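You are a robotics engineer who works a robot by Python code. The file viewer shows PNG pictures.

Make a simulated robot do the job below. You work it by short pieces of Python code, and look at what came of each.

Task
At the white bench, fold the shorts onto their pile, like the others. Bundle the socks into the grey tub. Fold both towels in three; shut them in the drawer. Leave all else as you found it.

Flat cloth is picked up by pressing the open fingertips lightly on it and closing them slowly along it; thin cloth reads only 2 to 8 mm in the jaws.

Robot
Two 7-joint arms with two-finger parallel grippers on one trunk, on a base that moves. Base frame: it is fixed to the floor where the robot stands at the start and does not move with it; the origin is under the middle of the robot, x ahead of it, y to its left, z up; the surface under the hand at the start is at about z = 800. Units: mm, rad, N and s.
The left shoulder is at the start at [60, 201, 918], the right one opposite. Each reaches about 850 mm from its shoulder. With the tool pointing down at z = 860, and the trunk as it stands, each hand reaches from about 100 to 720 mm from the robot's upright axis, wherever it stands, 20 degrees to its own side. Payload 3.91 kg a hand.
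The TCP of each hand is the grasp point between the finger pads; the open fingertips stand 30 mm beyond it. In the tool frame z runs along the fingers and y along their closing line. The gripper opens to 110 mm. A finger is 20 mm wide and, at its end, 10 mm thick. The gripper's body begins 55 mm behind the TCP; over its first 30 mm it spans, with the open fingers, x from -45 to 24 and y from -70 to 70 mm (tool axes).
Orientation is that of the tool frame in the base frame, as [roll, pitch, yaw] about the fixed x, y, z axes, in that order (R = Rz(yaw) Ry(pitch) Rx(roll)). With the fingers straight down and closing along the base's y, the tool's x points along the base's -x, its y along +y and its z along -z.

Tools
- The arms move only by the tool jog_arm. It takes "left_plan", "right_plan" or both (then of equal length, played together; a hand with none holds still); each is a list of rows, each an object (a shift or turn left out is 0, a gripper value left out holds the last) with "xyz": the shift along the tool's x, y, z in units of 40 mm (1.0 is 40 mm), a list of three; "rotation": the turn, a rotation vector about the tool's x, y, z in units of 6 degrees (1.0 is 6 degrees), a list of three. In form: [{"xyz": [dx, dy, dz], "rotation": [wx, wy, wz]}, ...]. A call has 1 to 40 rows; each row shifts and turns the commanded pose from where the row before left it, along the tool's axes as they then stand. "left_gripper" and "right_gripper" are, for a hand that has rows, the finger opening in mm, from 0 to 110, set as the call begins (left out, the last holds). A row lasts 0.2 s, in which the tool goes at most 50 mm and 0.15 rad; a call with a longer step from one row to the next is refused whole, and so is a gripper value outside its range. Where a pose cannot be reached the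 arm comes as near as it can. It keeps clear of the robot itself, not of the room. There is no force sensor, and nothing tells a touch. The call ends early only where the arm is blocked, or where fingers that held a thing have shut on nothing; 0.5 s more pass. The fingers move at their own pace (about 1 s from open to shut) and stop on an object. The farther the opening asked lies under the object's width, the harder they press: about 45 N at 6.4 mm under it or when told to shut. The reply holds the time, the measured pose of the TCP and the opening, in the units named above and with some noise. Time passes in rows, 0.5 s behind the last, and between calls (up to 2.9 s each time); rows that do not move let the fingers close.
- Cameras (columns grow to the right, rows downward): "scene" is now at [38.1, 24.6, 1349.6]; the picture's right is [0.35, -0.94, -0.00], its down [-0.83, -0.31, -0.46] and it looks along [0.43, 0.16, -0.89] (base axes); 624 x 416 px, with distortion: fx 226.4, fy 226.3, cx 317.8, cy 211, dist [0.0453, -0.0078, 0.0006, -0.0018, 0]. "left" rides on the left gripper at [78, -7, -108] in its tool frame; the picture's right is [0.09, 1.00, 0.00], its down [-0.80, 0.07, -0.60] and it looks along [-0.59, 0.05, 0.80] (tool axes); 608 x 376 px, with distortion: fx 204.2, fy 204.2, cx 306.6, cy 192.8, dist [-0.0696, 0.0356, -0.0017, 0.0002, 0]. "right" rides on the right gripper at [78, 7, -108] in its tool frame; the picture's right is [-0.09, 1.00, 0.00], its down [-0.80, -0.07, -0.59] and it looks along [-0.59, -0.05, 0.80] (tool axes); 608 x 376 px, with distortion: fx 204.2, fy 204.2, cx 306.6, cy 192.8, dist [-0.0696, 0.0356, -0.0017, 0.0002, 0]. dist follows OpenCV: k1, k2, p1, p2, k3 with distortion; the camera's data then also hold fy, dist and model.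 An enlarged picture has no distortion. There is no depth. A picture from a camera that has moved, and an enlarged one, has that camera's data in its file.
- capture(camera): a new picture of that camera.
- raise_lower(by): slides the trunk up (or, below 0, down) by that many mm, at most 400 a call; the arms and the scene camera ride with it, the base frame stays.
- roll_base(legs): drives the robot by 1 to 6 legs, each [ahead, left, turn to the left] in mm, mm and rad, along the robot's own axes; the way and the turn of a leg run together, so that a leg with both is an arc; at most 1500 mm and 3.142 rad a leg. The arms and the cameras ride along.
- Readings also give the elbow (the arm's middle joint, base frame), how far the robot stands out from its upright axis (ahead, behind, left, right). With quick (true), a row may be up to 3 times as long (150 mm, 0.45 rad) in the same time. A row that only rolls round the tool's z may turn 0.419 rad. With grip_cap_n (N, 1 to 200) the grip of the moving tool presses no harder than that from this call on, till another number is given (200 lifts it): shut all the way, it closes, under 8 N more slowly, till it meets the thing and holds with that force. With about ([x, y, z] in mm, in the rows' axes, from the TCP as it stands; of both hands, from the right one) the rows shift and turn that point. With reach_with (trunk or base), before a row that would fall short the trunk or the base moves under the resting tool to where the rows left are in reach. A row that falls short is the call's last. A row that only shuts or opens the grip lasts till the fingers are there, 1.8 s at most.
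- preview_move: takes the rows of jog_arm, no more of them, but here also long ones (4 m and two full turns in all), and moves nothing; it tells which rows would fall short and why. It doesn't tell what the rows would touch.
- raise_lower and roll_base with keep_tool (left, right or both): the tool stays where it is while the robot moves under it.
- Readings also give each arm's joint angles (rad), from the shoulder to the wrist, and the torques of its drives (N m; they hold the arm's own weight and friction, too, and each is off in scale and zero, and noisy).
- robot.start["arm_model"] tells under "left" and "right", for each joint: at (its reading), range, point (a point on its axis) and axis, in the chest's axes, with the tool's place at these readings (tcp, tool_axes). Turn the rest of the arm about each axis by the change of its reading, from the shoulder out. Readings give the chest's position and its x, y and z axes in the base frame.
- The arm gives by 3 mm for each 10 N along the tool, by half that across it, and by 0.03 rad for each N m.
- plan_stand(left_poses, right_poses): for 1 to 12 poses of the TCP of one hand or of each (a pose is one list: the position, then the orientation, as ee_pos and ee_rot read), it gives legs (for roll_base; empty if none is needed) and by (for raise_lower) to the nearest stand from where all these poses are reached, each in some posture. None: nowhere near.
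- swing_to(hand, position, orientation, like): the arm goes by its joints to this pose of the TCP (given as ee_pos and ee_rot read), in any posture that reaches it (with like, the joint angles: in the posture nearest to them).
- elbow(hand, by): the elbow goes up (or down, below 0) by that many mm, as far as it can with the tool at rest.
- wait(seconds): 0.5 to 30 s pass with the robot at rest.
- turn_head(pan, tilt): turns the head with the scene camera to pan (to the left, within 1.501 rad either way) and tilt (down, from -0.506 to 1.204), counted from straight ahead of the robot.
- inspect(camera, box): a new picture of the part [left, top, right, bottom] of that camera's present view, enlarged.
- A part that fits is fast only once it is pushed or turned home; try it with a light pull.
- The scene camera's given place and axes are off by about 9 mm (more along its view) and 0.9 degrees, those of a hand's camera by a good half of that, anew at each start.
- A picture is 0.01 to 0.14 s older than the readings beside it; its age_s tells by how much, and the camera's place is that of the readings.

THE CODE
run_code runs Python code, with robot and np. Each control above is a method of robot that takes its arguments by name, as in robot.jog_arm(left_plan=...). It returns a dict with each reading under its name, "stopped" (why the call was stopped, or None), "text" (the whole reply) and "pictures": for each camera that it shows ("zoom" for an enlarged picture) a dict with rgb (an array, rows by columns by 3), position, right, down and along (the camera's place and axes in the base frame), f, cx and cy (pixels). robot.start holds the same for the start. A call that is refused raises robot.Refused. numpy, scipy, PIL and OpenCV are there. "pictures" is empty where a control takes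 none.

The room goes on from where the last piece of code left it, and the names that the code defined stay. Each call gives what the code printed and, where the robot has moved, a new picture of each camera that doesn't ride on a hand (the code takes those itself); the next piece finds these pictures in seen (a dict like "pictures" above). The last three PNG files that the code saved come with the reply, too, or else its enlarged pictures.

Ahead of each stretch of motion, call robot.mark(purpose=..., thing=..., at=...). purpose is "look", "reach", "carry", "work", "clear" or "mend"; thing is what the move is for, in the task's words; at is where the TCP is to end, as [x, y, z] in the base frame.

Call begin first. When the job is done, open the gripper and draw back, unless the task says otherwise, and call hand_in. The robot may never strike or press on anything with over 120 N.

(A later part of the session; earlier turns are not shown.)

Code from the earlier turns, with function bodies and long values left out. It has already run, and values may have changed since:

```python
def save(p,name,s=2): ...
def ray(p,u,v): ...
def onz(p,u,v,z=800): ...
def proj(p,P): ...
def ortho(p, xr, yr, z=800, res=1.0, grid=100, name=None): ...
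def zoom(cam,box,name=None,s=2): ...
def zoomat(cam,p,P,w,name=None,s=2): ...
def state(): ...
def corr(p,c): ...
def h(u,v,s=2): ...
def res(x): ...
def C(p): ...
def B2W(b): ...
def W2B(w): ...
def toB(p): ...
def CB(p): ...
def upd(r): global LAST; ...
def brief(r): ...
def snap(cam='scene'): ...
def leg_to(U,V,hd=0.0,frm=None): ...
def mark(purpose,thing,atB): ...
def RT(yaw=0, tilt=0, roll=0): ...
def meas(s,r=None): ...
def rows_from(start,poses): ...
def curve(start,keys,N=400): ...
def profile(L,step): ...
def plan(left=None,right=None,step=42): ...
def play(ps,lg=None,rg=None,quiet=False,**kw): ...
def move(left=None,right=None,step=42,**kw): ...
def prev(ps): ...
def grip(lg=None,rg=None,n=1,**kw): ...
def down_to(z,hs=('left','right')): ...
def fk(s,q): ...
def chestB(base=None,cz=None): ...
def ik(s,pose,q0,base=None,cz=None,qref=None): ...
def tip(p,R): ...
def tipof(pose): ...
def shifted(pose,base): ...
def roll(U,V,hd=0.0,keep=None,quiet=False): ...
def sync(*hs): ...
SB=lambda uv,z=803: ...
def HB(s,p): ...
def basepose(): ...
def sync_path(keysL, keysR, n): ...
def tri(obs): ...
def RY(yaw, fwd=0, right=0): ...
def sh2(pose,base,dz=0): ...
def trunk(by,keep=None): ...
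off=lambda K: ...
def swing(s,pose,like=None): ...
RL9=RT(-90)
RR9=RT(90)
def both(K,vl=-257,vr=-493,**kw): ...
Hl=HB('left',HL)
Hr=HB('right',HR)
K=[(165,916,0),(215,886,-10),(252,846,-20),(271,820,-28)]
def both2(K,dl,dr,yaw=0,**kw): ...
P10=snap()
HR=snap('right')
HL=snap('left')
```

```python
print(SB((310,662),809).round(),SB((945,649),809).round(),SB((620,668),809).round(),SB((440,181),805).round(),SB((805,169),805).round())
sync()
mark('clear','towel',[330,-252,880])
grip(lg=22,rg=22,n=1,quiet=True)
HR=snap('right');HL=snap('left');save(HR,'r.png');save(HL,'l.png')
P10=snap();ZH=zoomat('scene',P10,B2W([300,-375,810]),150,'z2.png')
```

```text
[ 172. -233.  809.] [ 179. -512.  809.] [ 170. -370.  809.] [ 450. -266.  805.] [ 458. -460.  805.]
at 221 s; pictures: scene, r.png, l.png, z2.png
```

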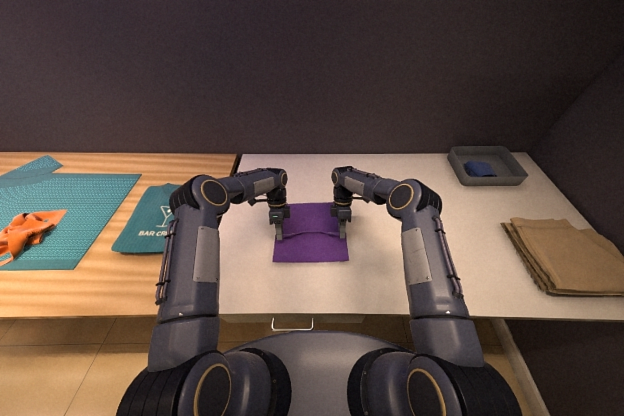

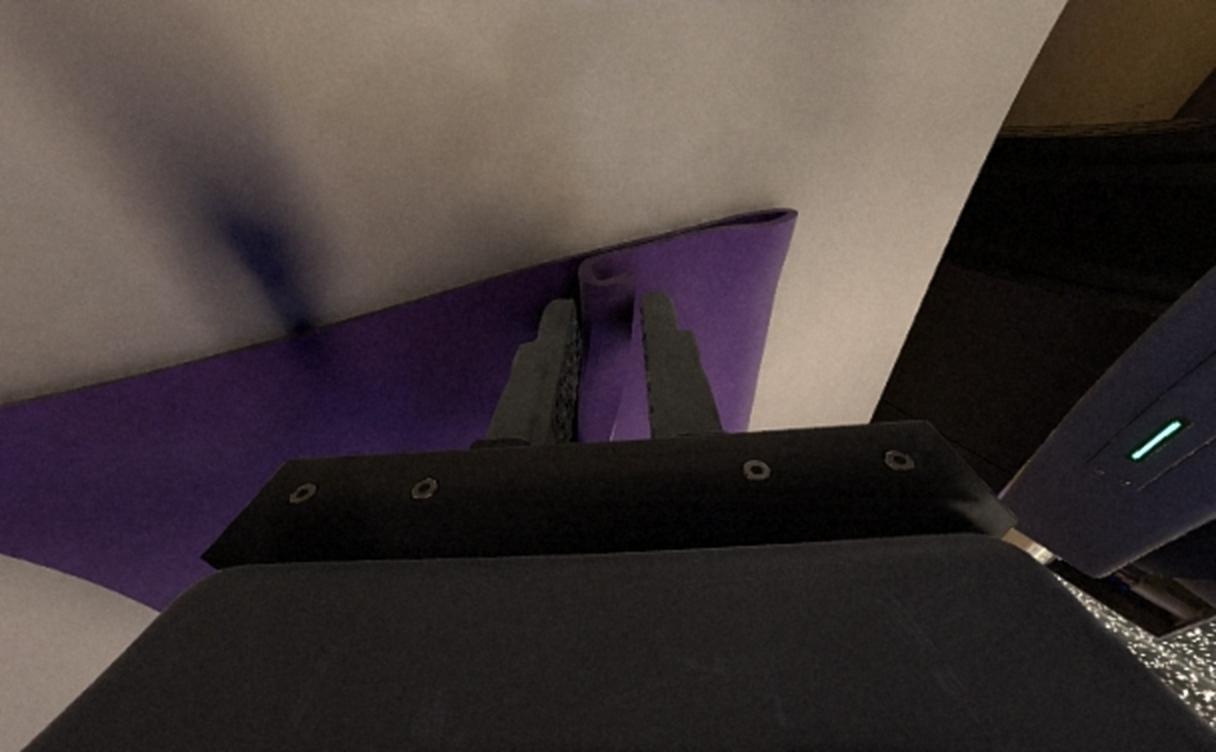

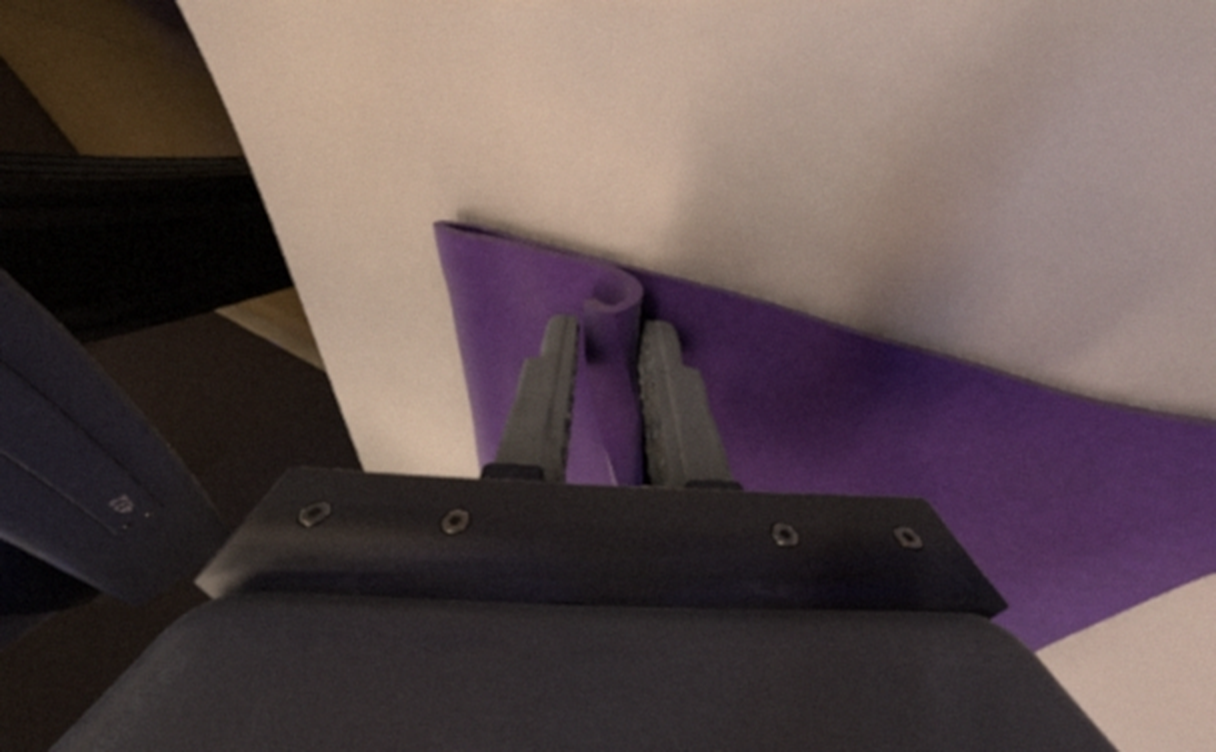

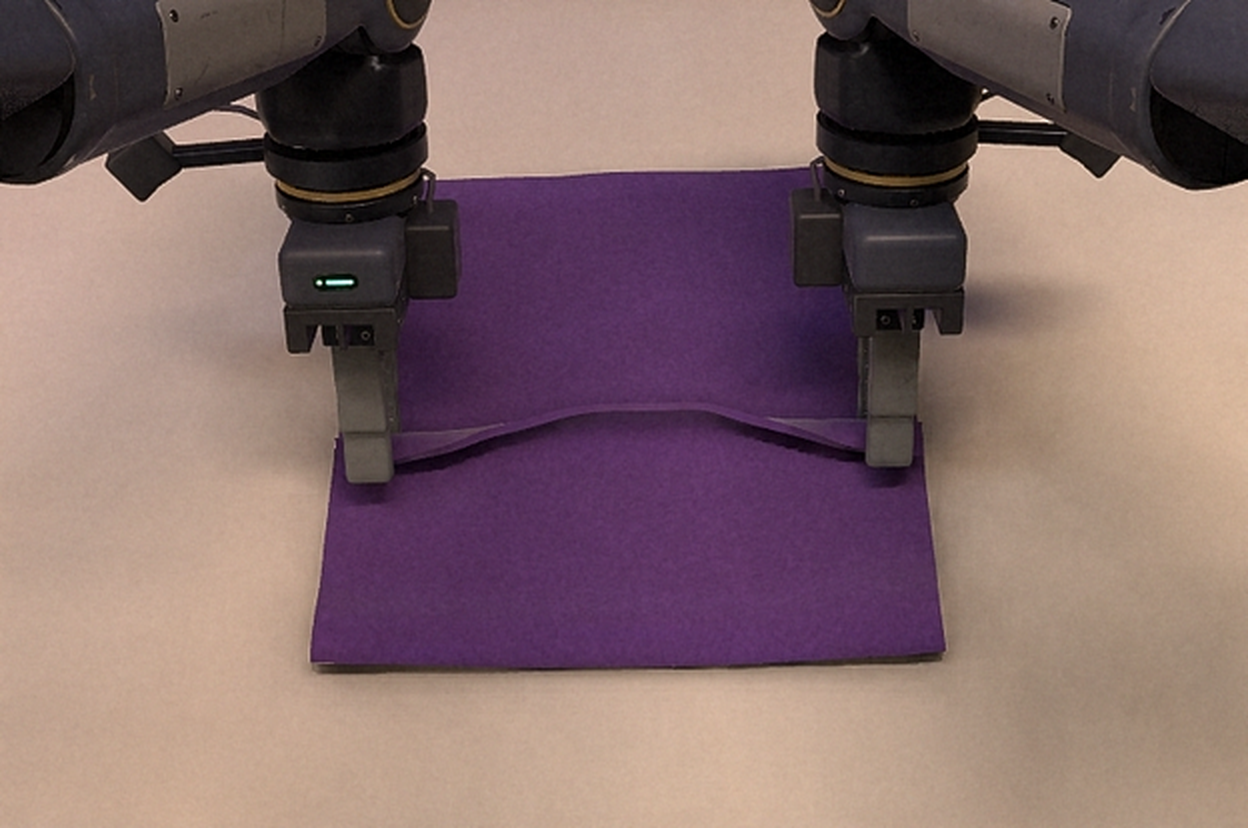

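```python
mark('work','towel',[320,-252,842])
K=[(268,815,-10),(270,811,0),(300,811,0),(328,812,0),(350,835,3)]
move(left=[tip((u-5,-252,z),RY(-88,a)) for u,z,a in K],right=[tip((u+5,-490,z),RY(92,a)) for u,z,a in K],lg=30,rg=30,step=16)
P10=snap();ZH=zoomat('scene',P10,B2W([300,-375,810]),150,'z2.png')
HR=snap('right');HL=snap('left');save(HR,'r.png');save(HL,'l.png')
```

```text
left [ 343.7 -252.6  865. ] err [ 0.2 -0.6  0. ] rot [ 0.1  0.5 -0. ] w 30.3 elb [ 112. -139. 1261.] tq [-6.66, -22.25, 4.78, -5.12]
right [ 354.2 -490.9  865.7] err [ 0.7 -0.9  0.7] rot [-0.1  0.1 -0.2] w 30.3 elb [ 124. -634. 1244.] tq [-6.37, -16.75, 4.26, -4.97]
t 225.1 chest z 1140.2
at 225 s; pictures: scene, z2.png, r.png, l.png
```

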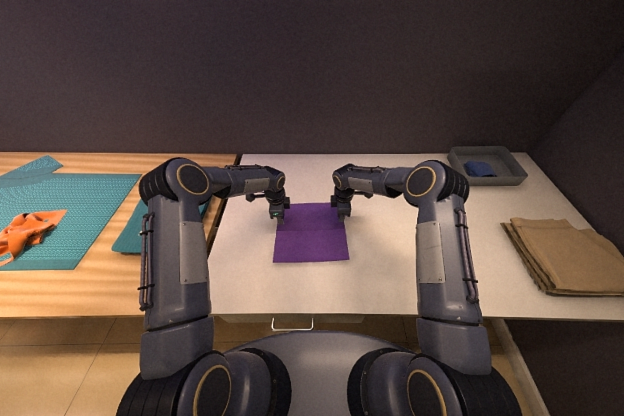

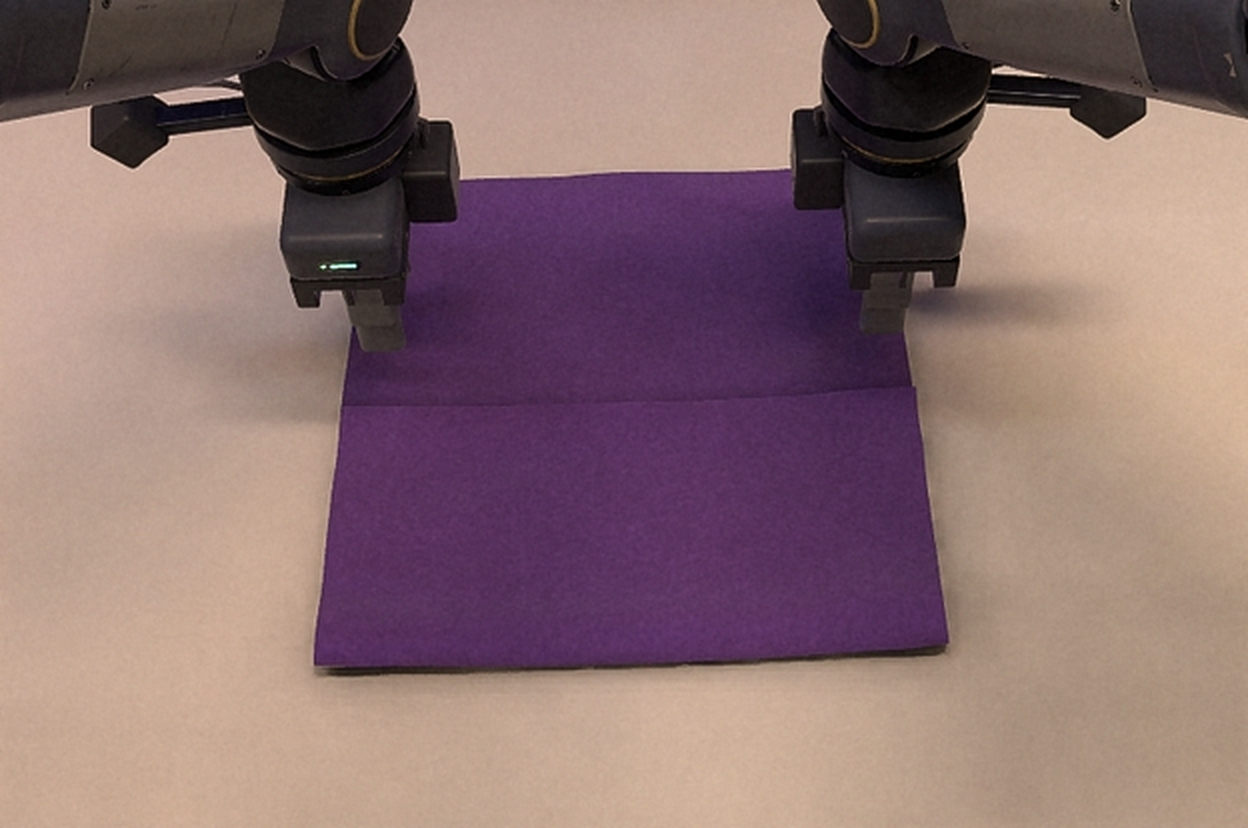

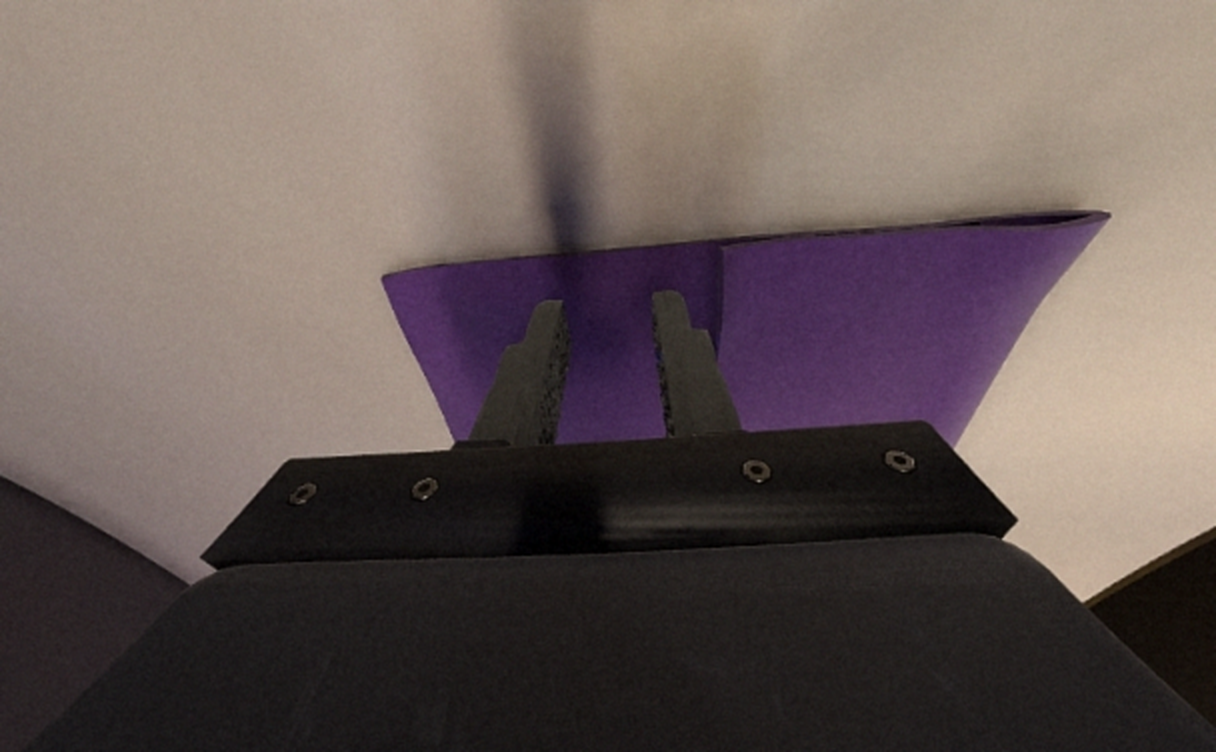

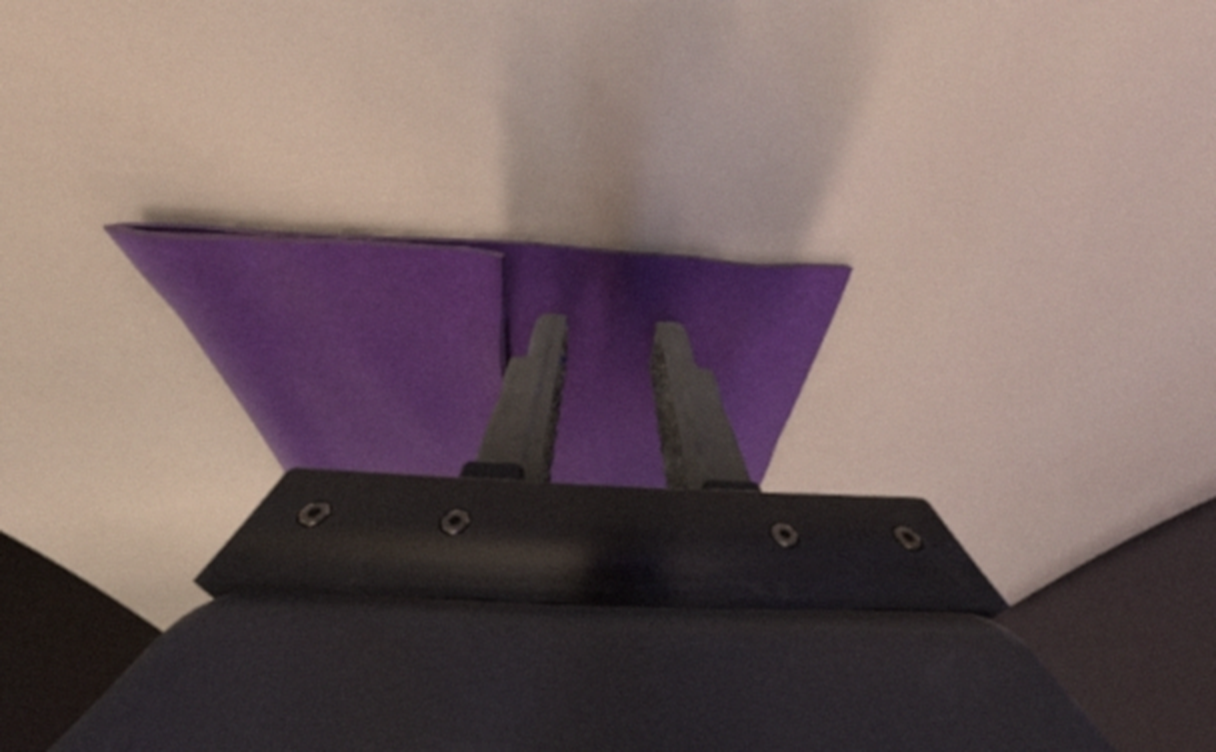

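```python
print('E',SB((342,404),809).round(),SB((916,386),809).round(),'N',SB((314,665),809).round(),SB((948,642),809).round())
mark('work','towel',[125,-262,834])
RLv=RT(-88);RRv=RT(92)
move(left=[tip((275,-260,835),RLv),tip((245,-262,822),RLv),tip((242,-262,803.5),RLv)],right=[tip((285,-482,835),RRv),tip((255,-480,822),RRv),tip((252,-480,803.5),RRv)],lg=46,rg=46,step=30)
move(left=[tip((122,-258,803.5),RL9)],right=[tip((122,-476,803.5),RR9)],step=28)
mark('reach','towel',[313,-250,835])
move(left=[tip((125,-258,835),RL9),tip((290,-250,845),RL9),tip((311,-248,825),RL9)],right=[tip((125,-476,835),RR9),tip((290,-480,845),RR9),tip((314,-482,825),RR9)])
P10=snap();ZH=zoomat('scene',P10,B2W([200,-375,810]),150,'z2.png')
HR=snap('right');HL=snap('left');save(HR,'r.png');save(HL,'l.png')
```

```text
E [ 307. -231.  809.] [ 317. -509.  809.] N [ 171. -235.  809.] [ 183. -514.  809.]
left [ 241.7 -262.6  836.8] err [-0.3 -0.6  3.3] rot [0.1 0.1 0.1] w 46.2 elb [  98. -138. 1291.] tq [-5.58, -16.37, 3.76, -2.78]
right [ 252.3 -480.7  837.1] err [ 0.3 -0.7  3.6] rot [-0.2 -0.1 -0.1] w 46.2 elb [ 112. -636. 1275.] tq [-4.56, -10.66, 3.78, -3.19]
t 227.0 chest z 1140.4
left [ 122.2 -258.5  837.2] err [ 0.2 -0.5  3.7] rot [ 0.3 -0.  -0.2] w 46.2 elb [  74. -176. 1340.] tq [-5.12, -13.75, 1.66, 0.3]
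right [ 122.7 -475.9  837. ] err [0.7 0.1 3.5] rot [-0.2 -0.1 -0.2] w 46.2 elb [  81. -588. 1331.] tq [-3.73, -8.82, 2.18, -0.43]
t 228.8 chest z 1140.1
left [ 310.1 -248.4  855.6] err [-0.9 -0.4  0.6] rot [ 0.3  0.4 -0.3] w 46.2 elb [ 106. -132. 1269.] tq [-6.36, -22.49, 4.26, -4.55]
right [ 313.9 -482.8  855.7] err [-0.1 -0.8  0.7] rot [-0.3  0.2 -0.2] w 46.2 elb [ 119. -632. 1257.] tq [-5.98, -15.6, 3.86, -4.17]
t 230.9 chest z 1140.1
at 231 s; pictures: scene, z2.png, r.png, l.png
```

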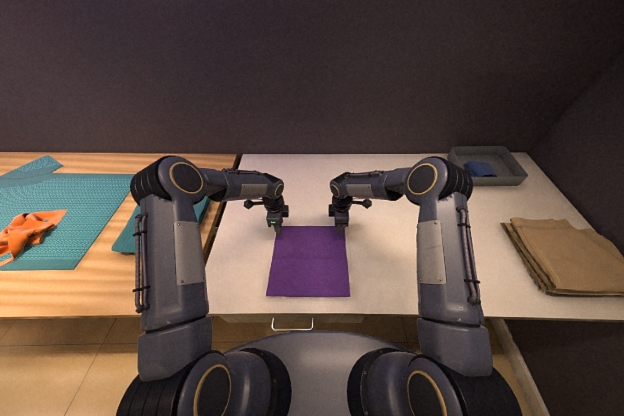

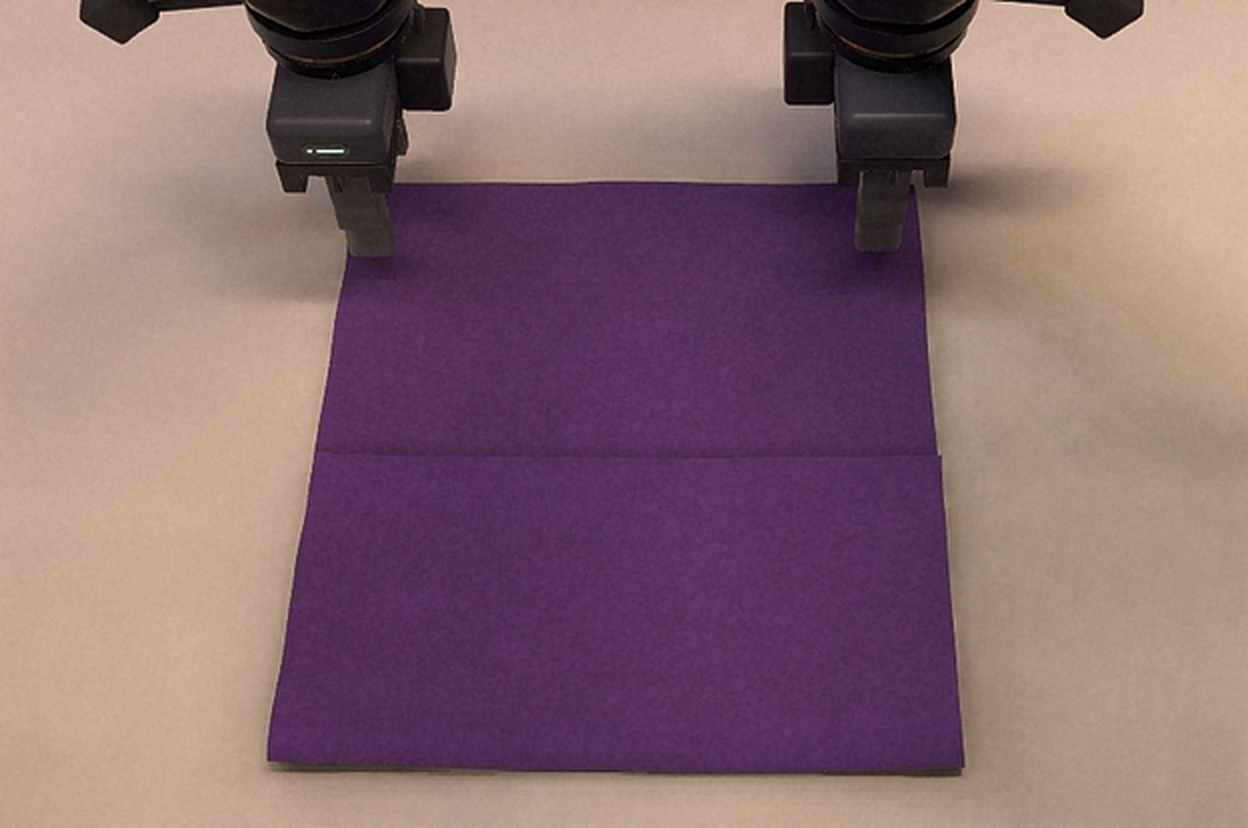

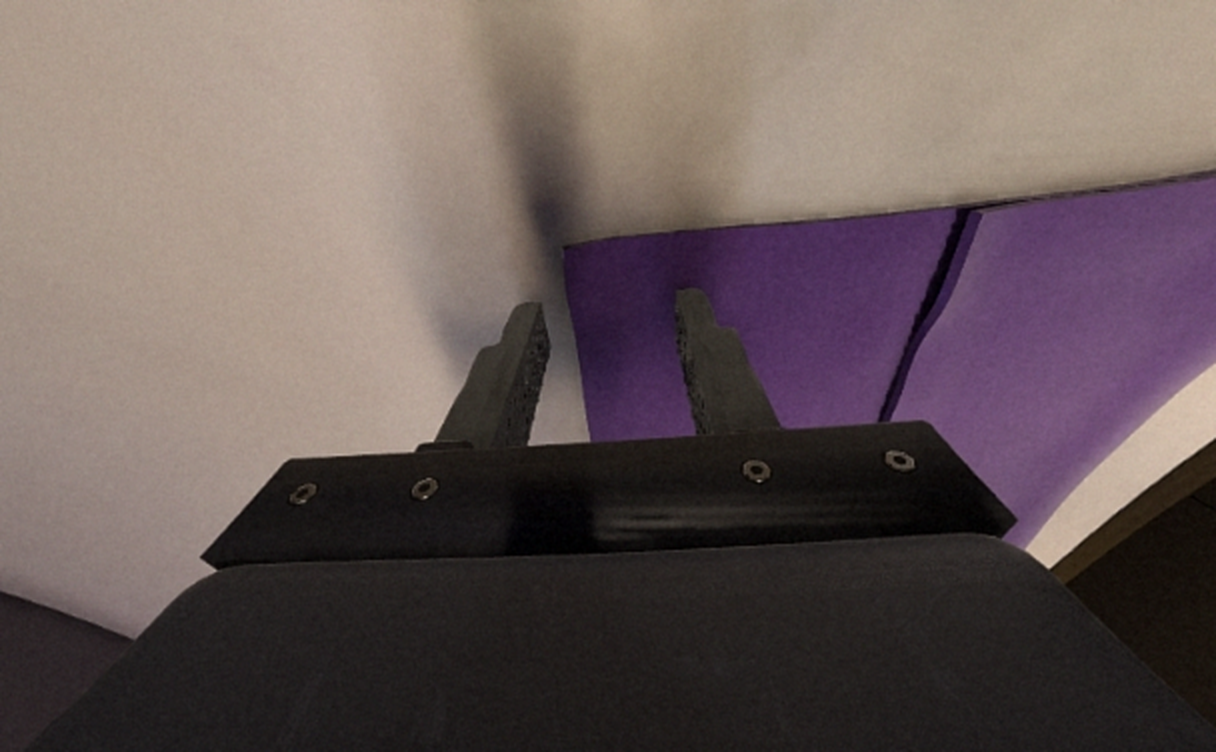

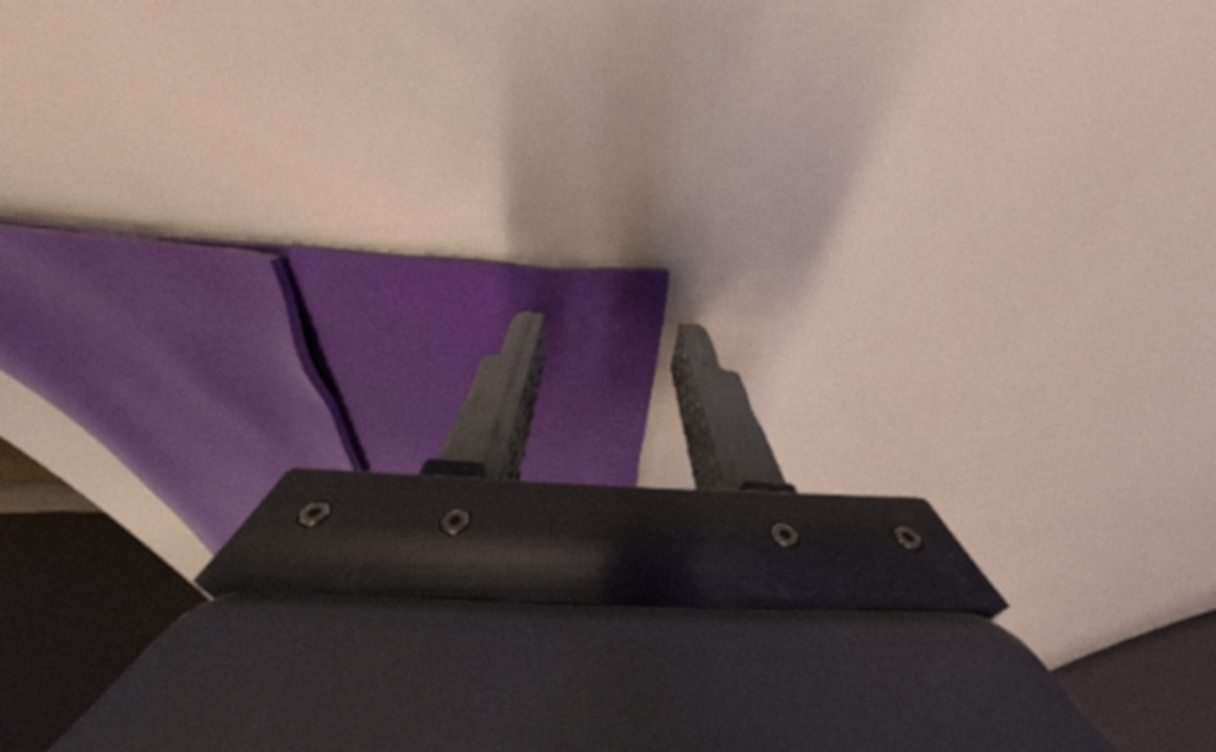

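```python
Hl=HB('left',HL);Hr=HB('right',HR)
fl_=onz(Hl,*h(668,270),804);fr_=onz(Hr,*h(565,247),804); print('F',fl_.round(),fr_.round(),SB((400,183),805).round(),SB((915,185),805).round())
print('E',SB((316,451),809).round(),SB((941,456),809).round(),'N',SB((267,762),809).round(),SB((965,768),809).round())
move(left=[tip((314,-251,801),RL9)],right=[tip((314,-482,801),RR9)],step=14)
mark('work','towel',[314,-251,831])
grip(lg=0,rg=0,n=2,grip_cap_n=7.9)
P10=snap();ZH=zoomat('scene',P10,B2W([200,-375,810]),150,'z2.png')
a=zoom('left',[180,100,430,255],'l.png');a=zoom('right',[180,90,430,245],'r.png')
```

```text
F [ 329. -228.  804.] [ 329. -504.  804.] [ 333. -253.  805.] [ 331. -505.  805.]
E [ 187. -231.  809.] [ 185. -507.  809.] N [  52. -229.  809.] [  50. -506.  809.]
left [ 312.9 -251.1  832.9] err [-1.1 -0.1  1.9] rot [ 0.4  0.4 -0.3] w 46.6 elb [ 114. -137. 1252.] tq [-6.04, -20.38, 4.41, -4.82]
right [ 314.  -482.5  833.5] err [ 0.  -0.5  2.5] rot [-0.3  0.3 -0.2] w 46.2 elb [ 125. -629. 1241.] tq [-4.62, -13.16, 3.77, -4.12]
t 231.9 chest z 1140.3
left [ 313.8 -251.3  833.1] err [-0.2 -0.3  2.1] rot [ 0.2  0.3 -0.2] w 10.5 elb [ 114. -137. 1251.] tq [-5.95, -19.78, 3.38, -3.24]
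right [ 314.1 -482.7  833.5] err [ 0.1 -0.7  2.5] rot [-0.2  0.3 -0.1] w 8.8 elb [ 125. -629. 1241.] tq [-4.29, -13.43, 2.75, -3.71]
t 235.2 chest z 1140.2
at 235 s; pictures: scene, z2.png, l.png, r.png
```

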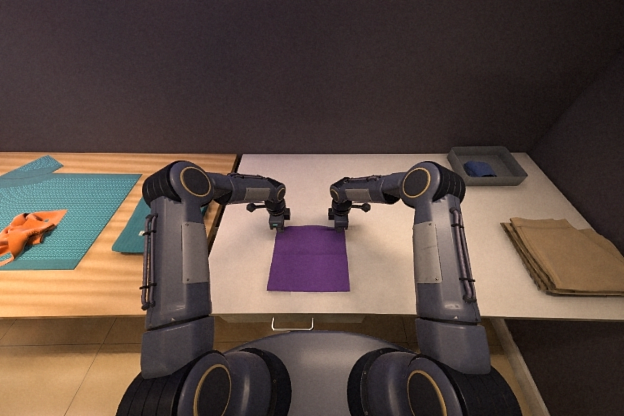

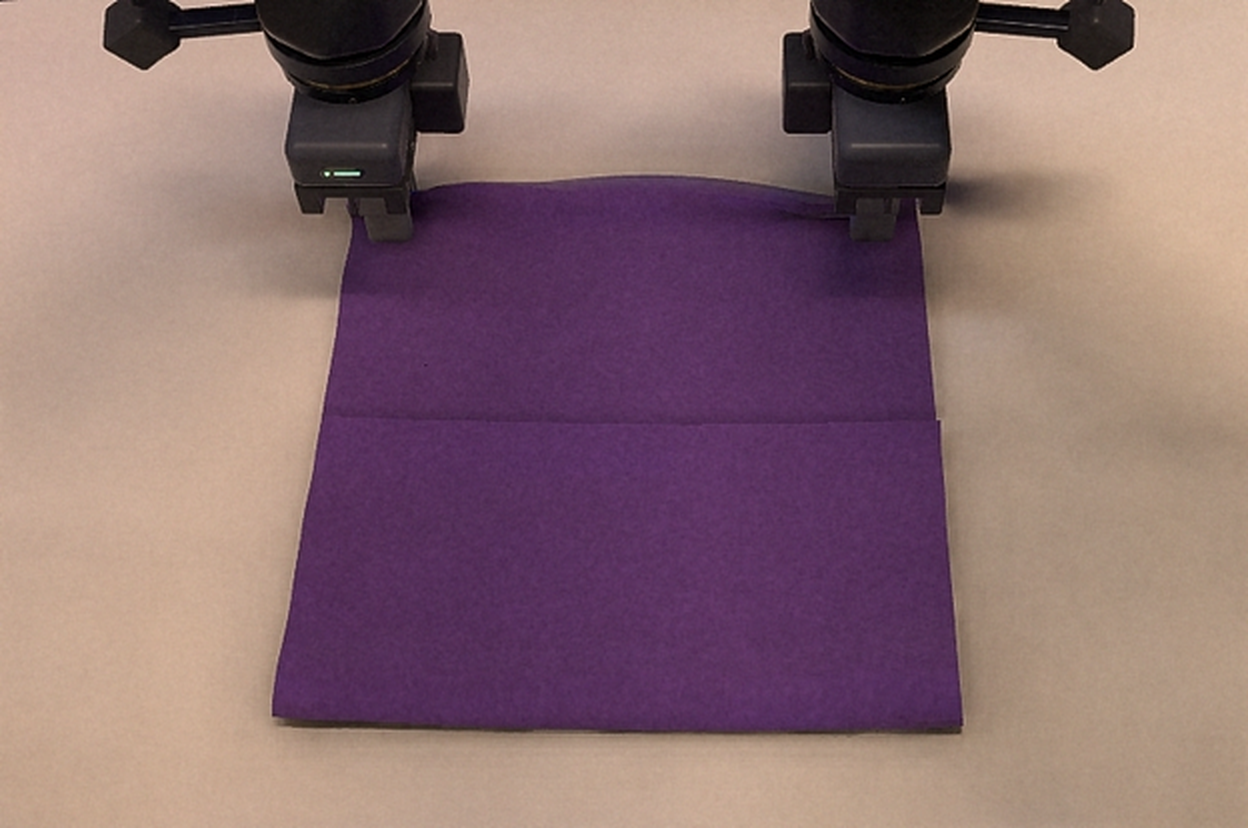

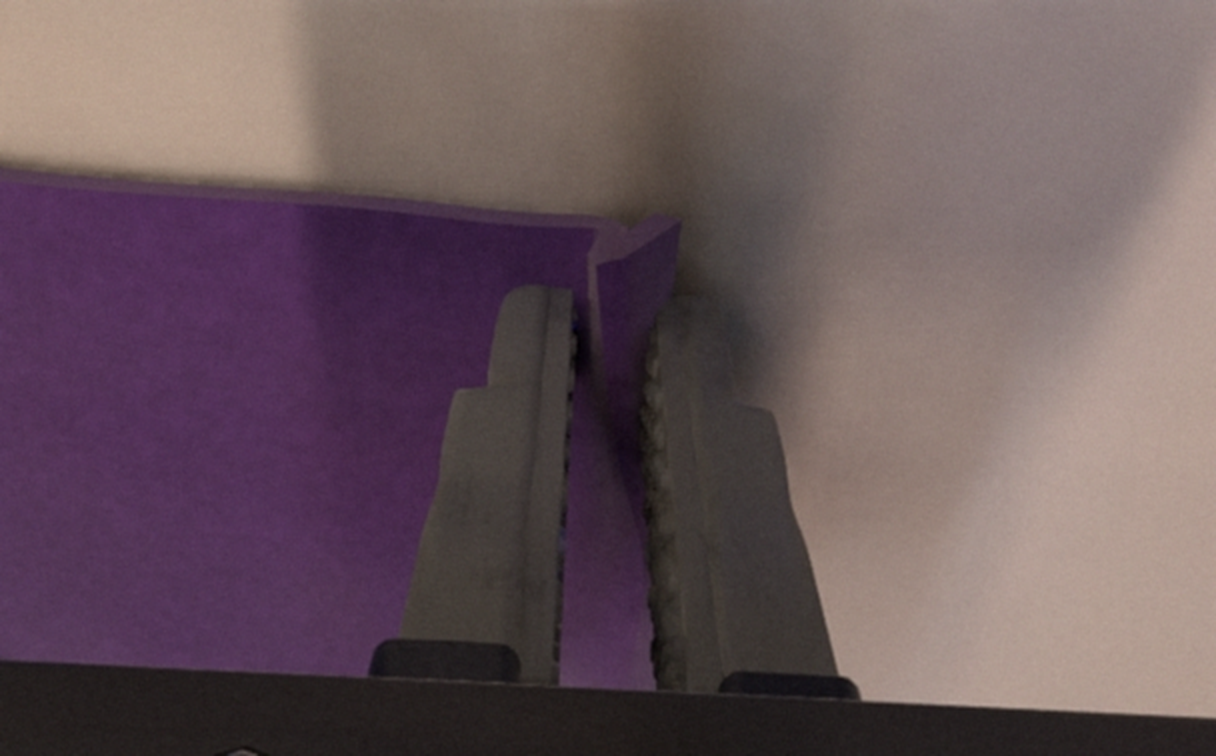

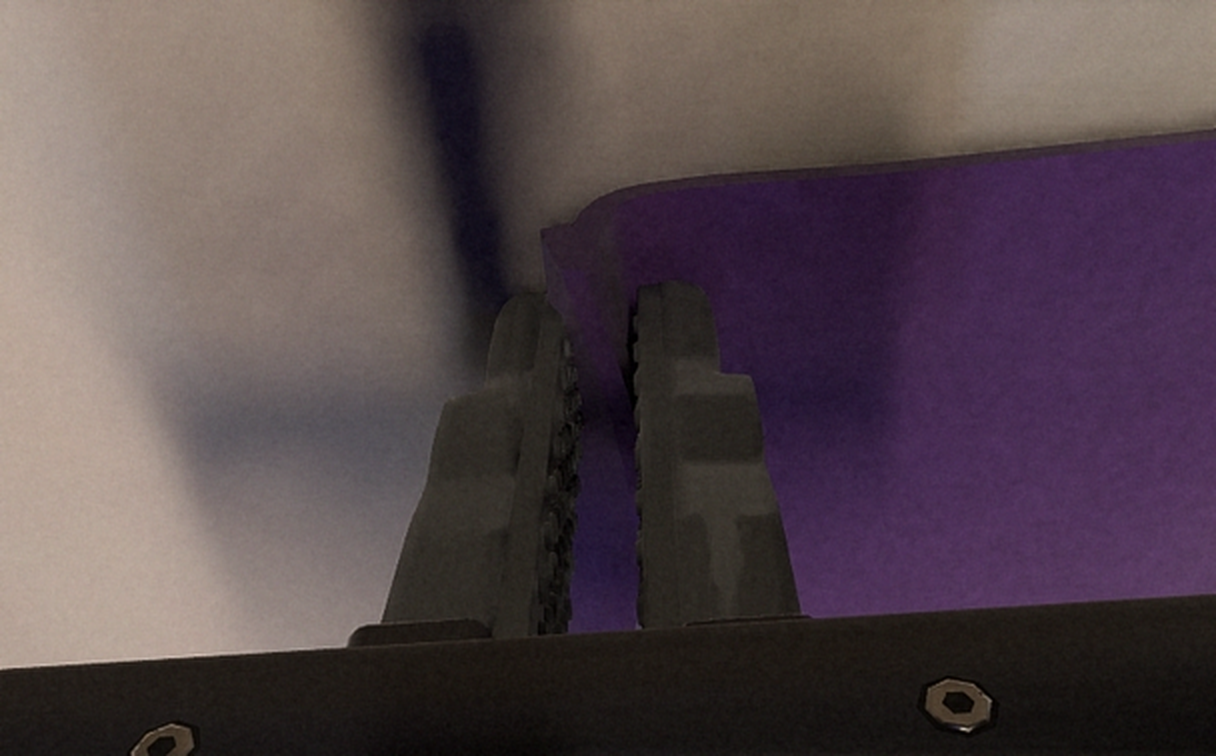

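```python
grip(lg=0,rg=0,n=1,grip_cap_n=16,quiet=True)
mark('work','towel',[108,-251,852])
both([(308,840,-4),(270,885,0),(205,900,8),(150,868,15),(117,826,20)],vl=-251,vr=-483,step=24)
P10=snap();ZH=zoomat('scene',P10,B2W([150,-375,810]),150,'z2.png')
HR=snap('right');HL=snap('left');save(HR,'r.png');save(HL,'l.png')
```

```text
left [ 106.2 -250.6  856.2] err [-0.5  0.4  2. ] rot [ 0.3  0.6 -0.1] w 4.8 elb [  68. -139. 1339.] tq [-5.23, -15.47, 2.58, -0.01]
right [ 106.4 -483.1  855. ] err [-0.3 -0.1  0.8] rot [-0.2  0.2 -0.1] w 4.8 elb [  66. -567. 1348.] tq [-3.67, -10.52, 2.24, -1.06]
t 239.7 chest z 1139.8
at 240 s; pictures: scene, z2.png, r.png, l.png
```

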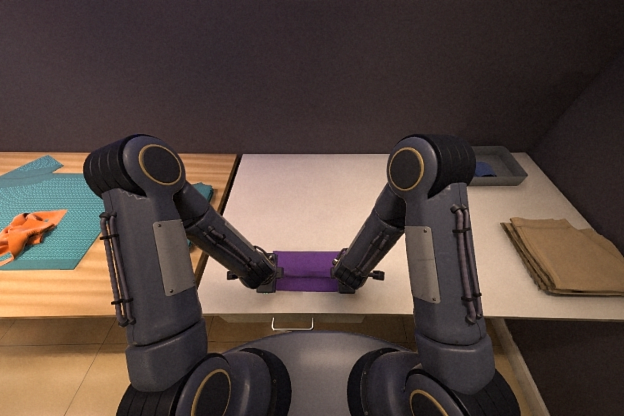

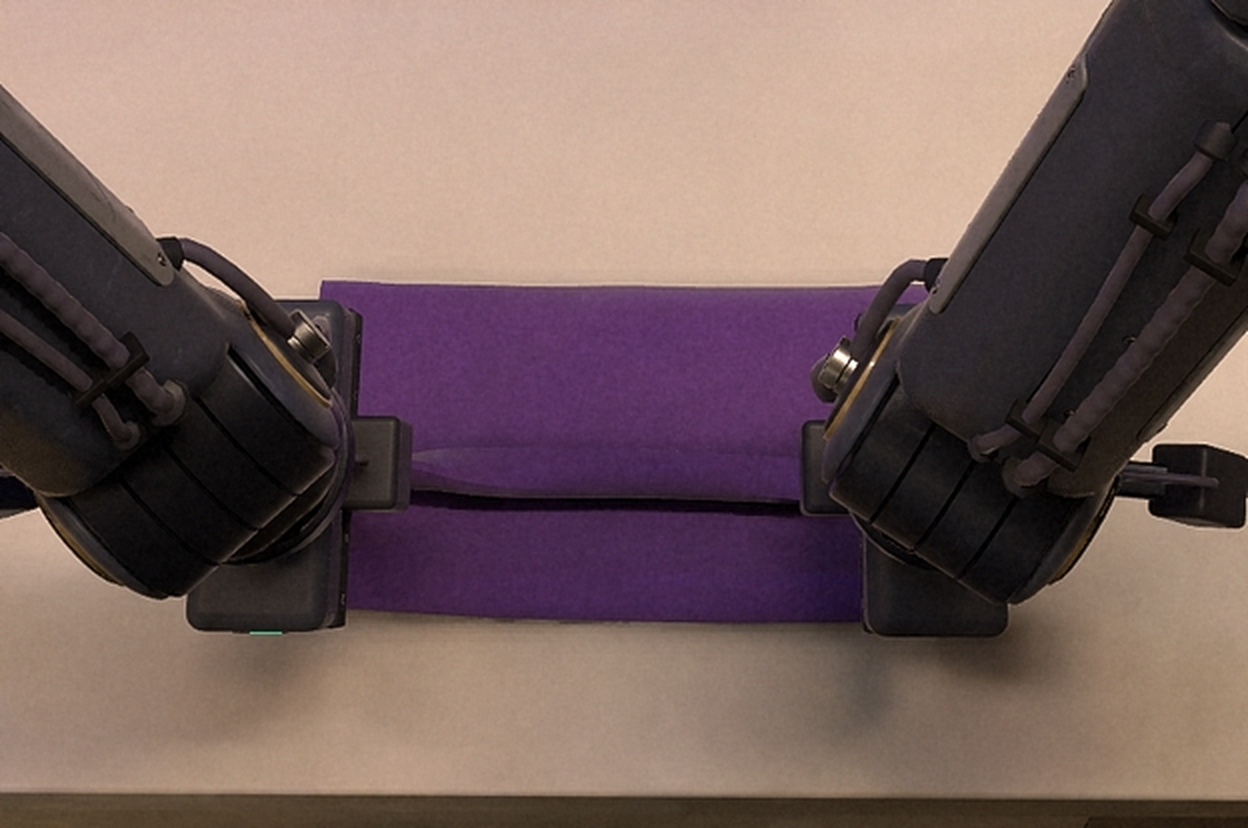

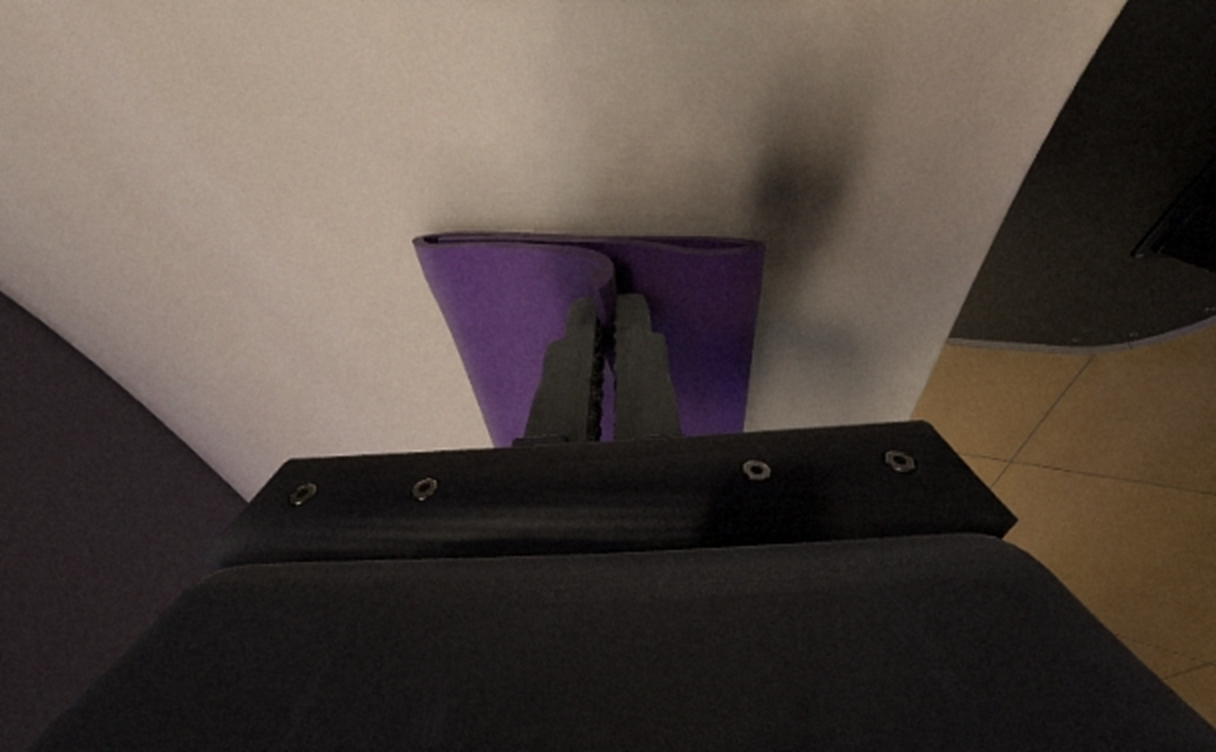

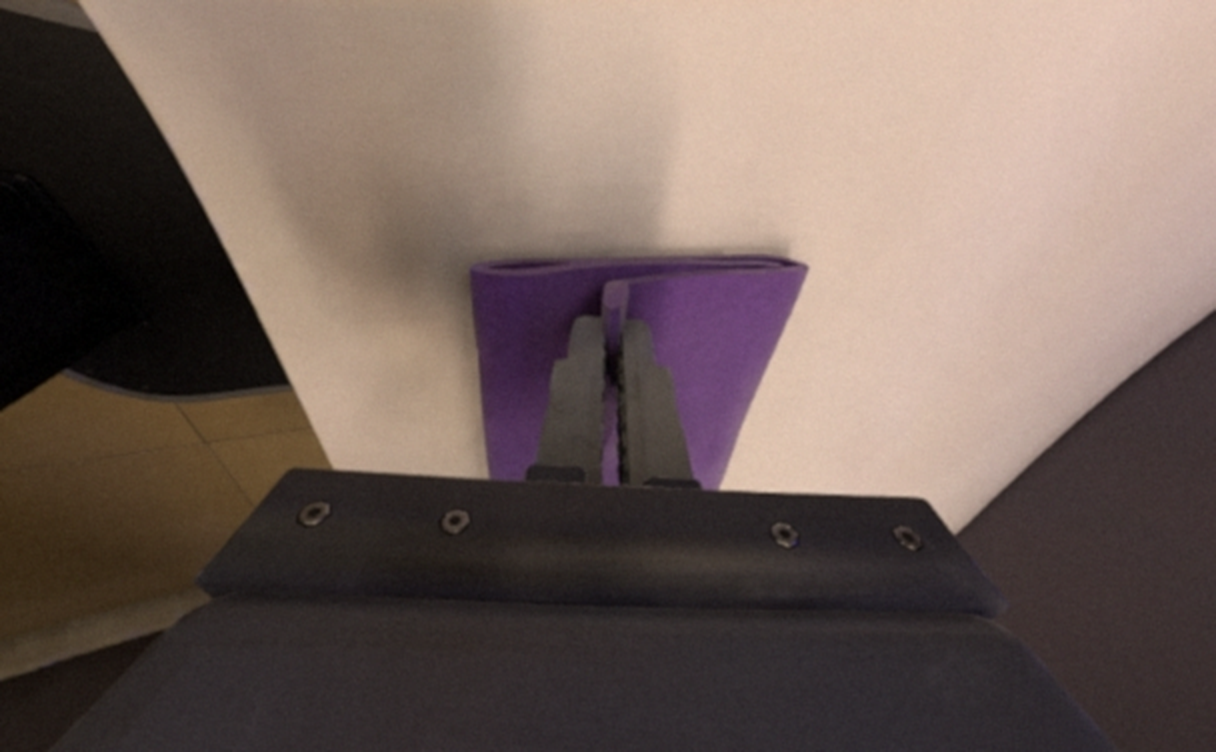

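```python
sync()
mark('clear','towel',[50,-251,900])
grip(lg=30,rg=30,n=1,quiet=True)
both([(116,819,6),(110,815.5,0),(85,815.5,0),(62,818,0),(52,845,0),(55,880,0)],vl=-251,vr=-483,step=16)
P10=snap();ZH=zoomat('scene',P10,B2W([130,-375,810]),150,'z2.png')
HR=snap('right');HL=snap('left');save(HR,'r.png');save(HL,'l.png')
```

```text
left [  54.2 -251.4  910.6] err [-0.8 -0.4  0.6] rot [-0.1 -0.3 -0.1] w 29.9 elb [   5. -138. 1403.] tq [-4.45, -12.1, 2.59, -1.91]
right [  55.1 -483.3  911.2] err [ 0.1 -0.3  1.2] rot [ 0.2 -0.2 -0.1] w 29.9 elb [ -80. -409. 1389.] tq [-2.65, -8.35, -1.28, -2.88]
t 244.7 chest z 1140.6
at 245 s; pictures: scene, z2.png, r.png, l.png
```

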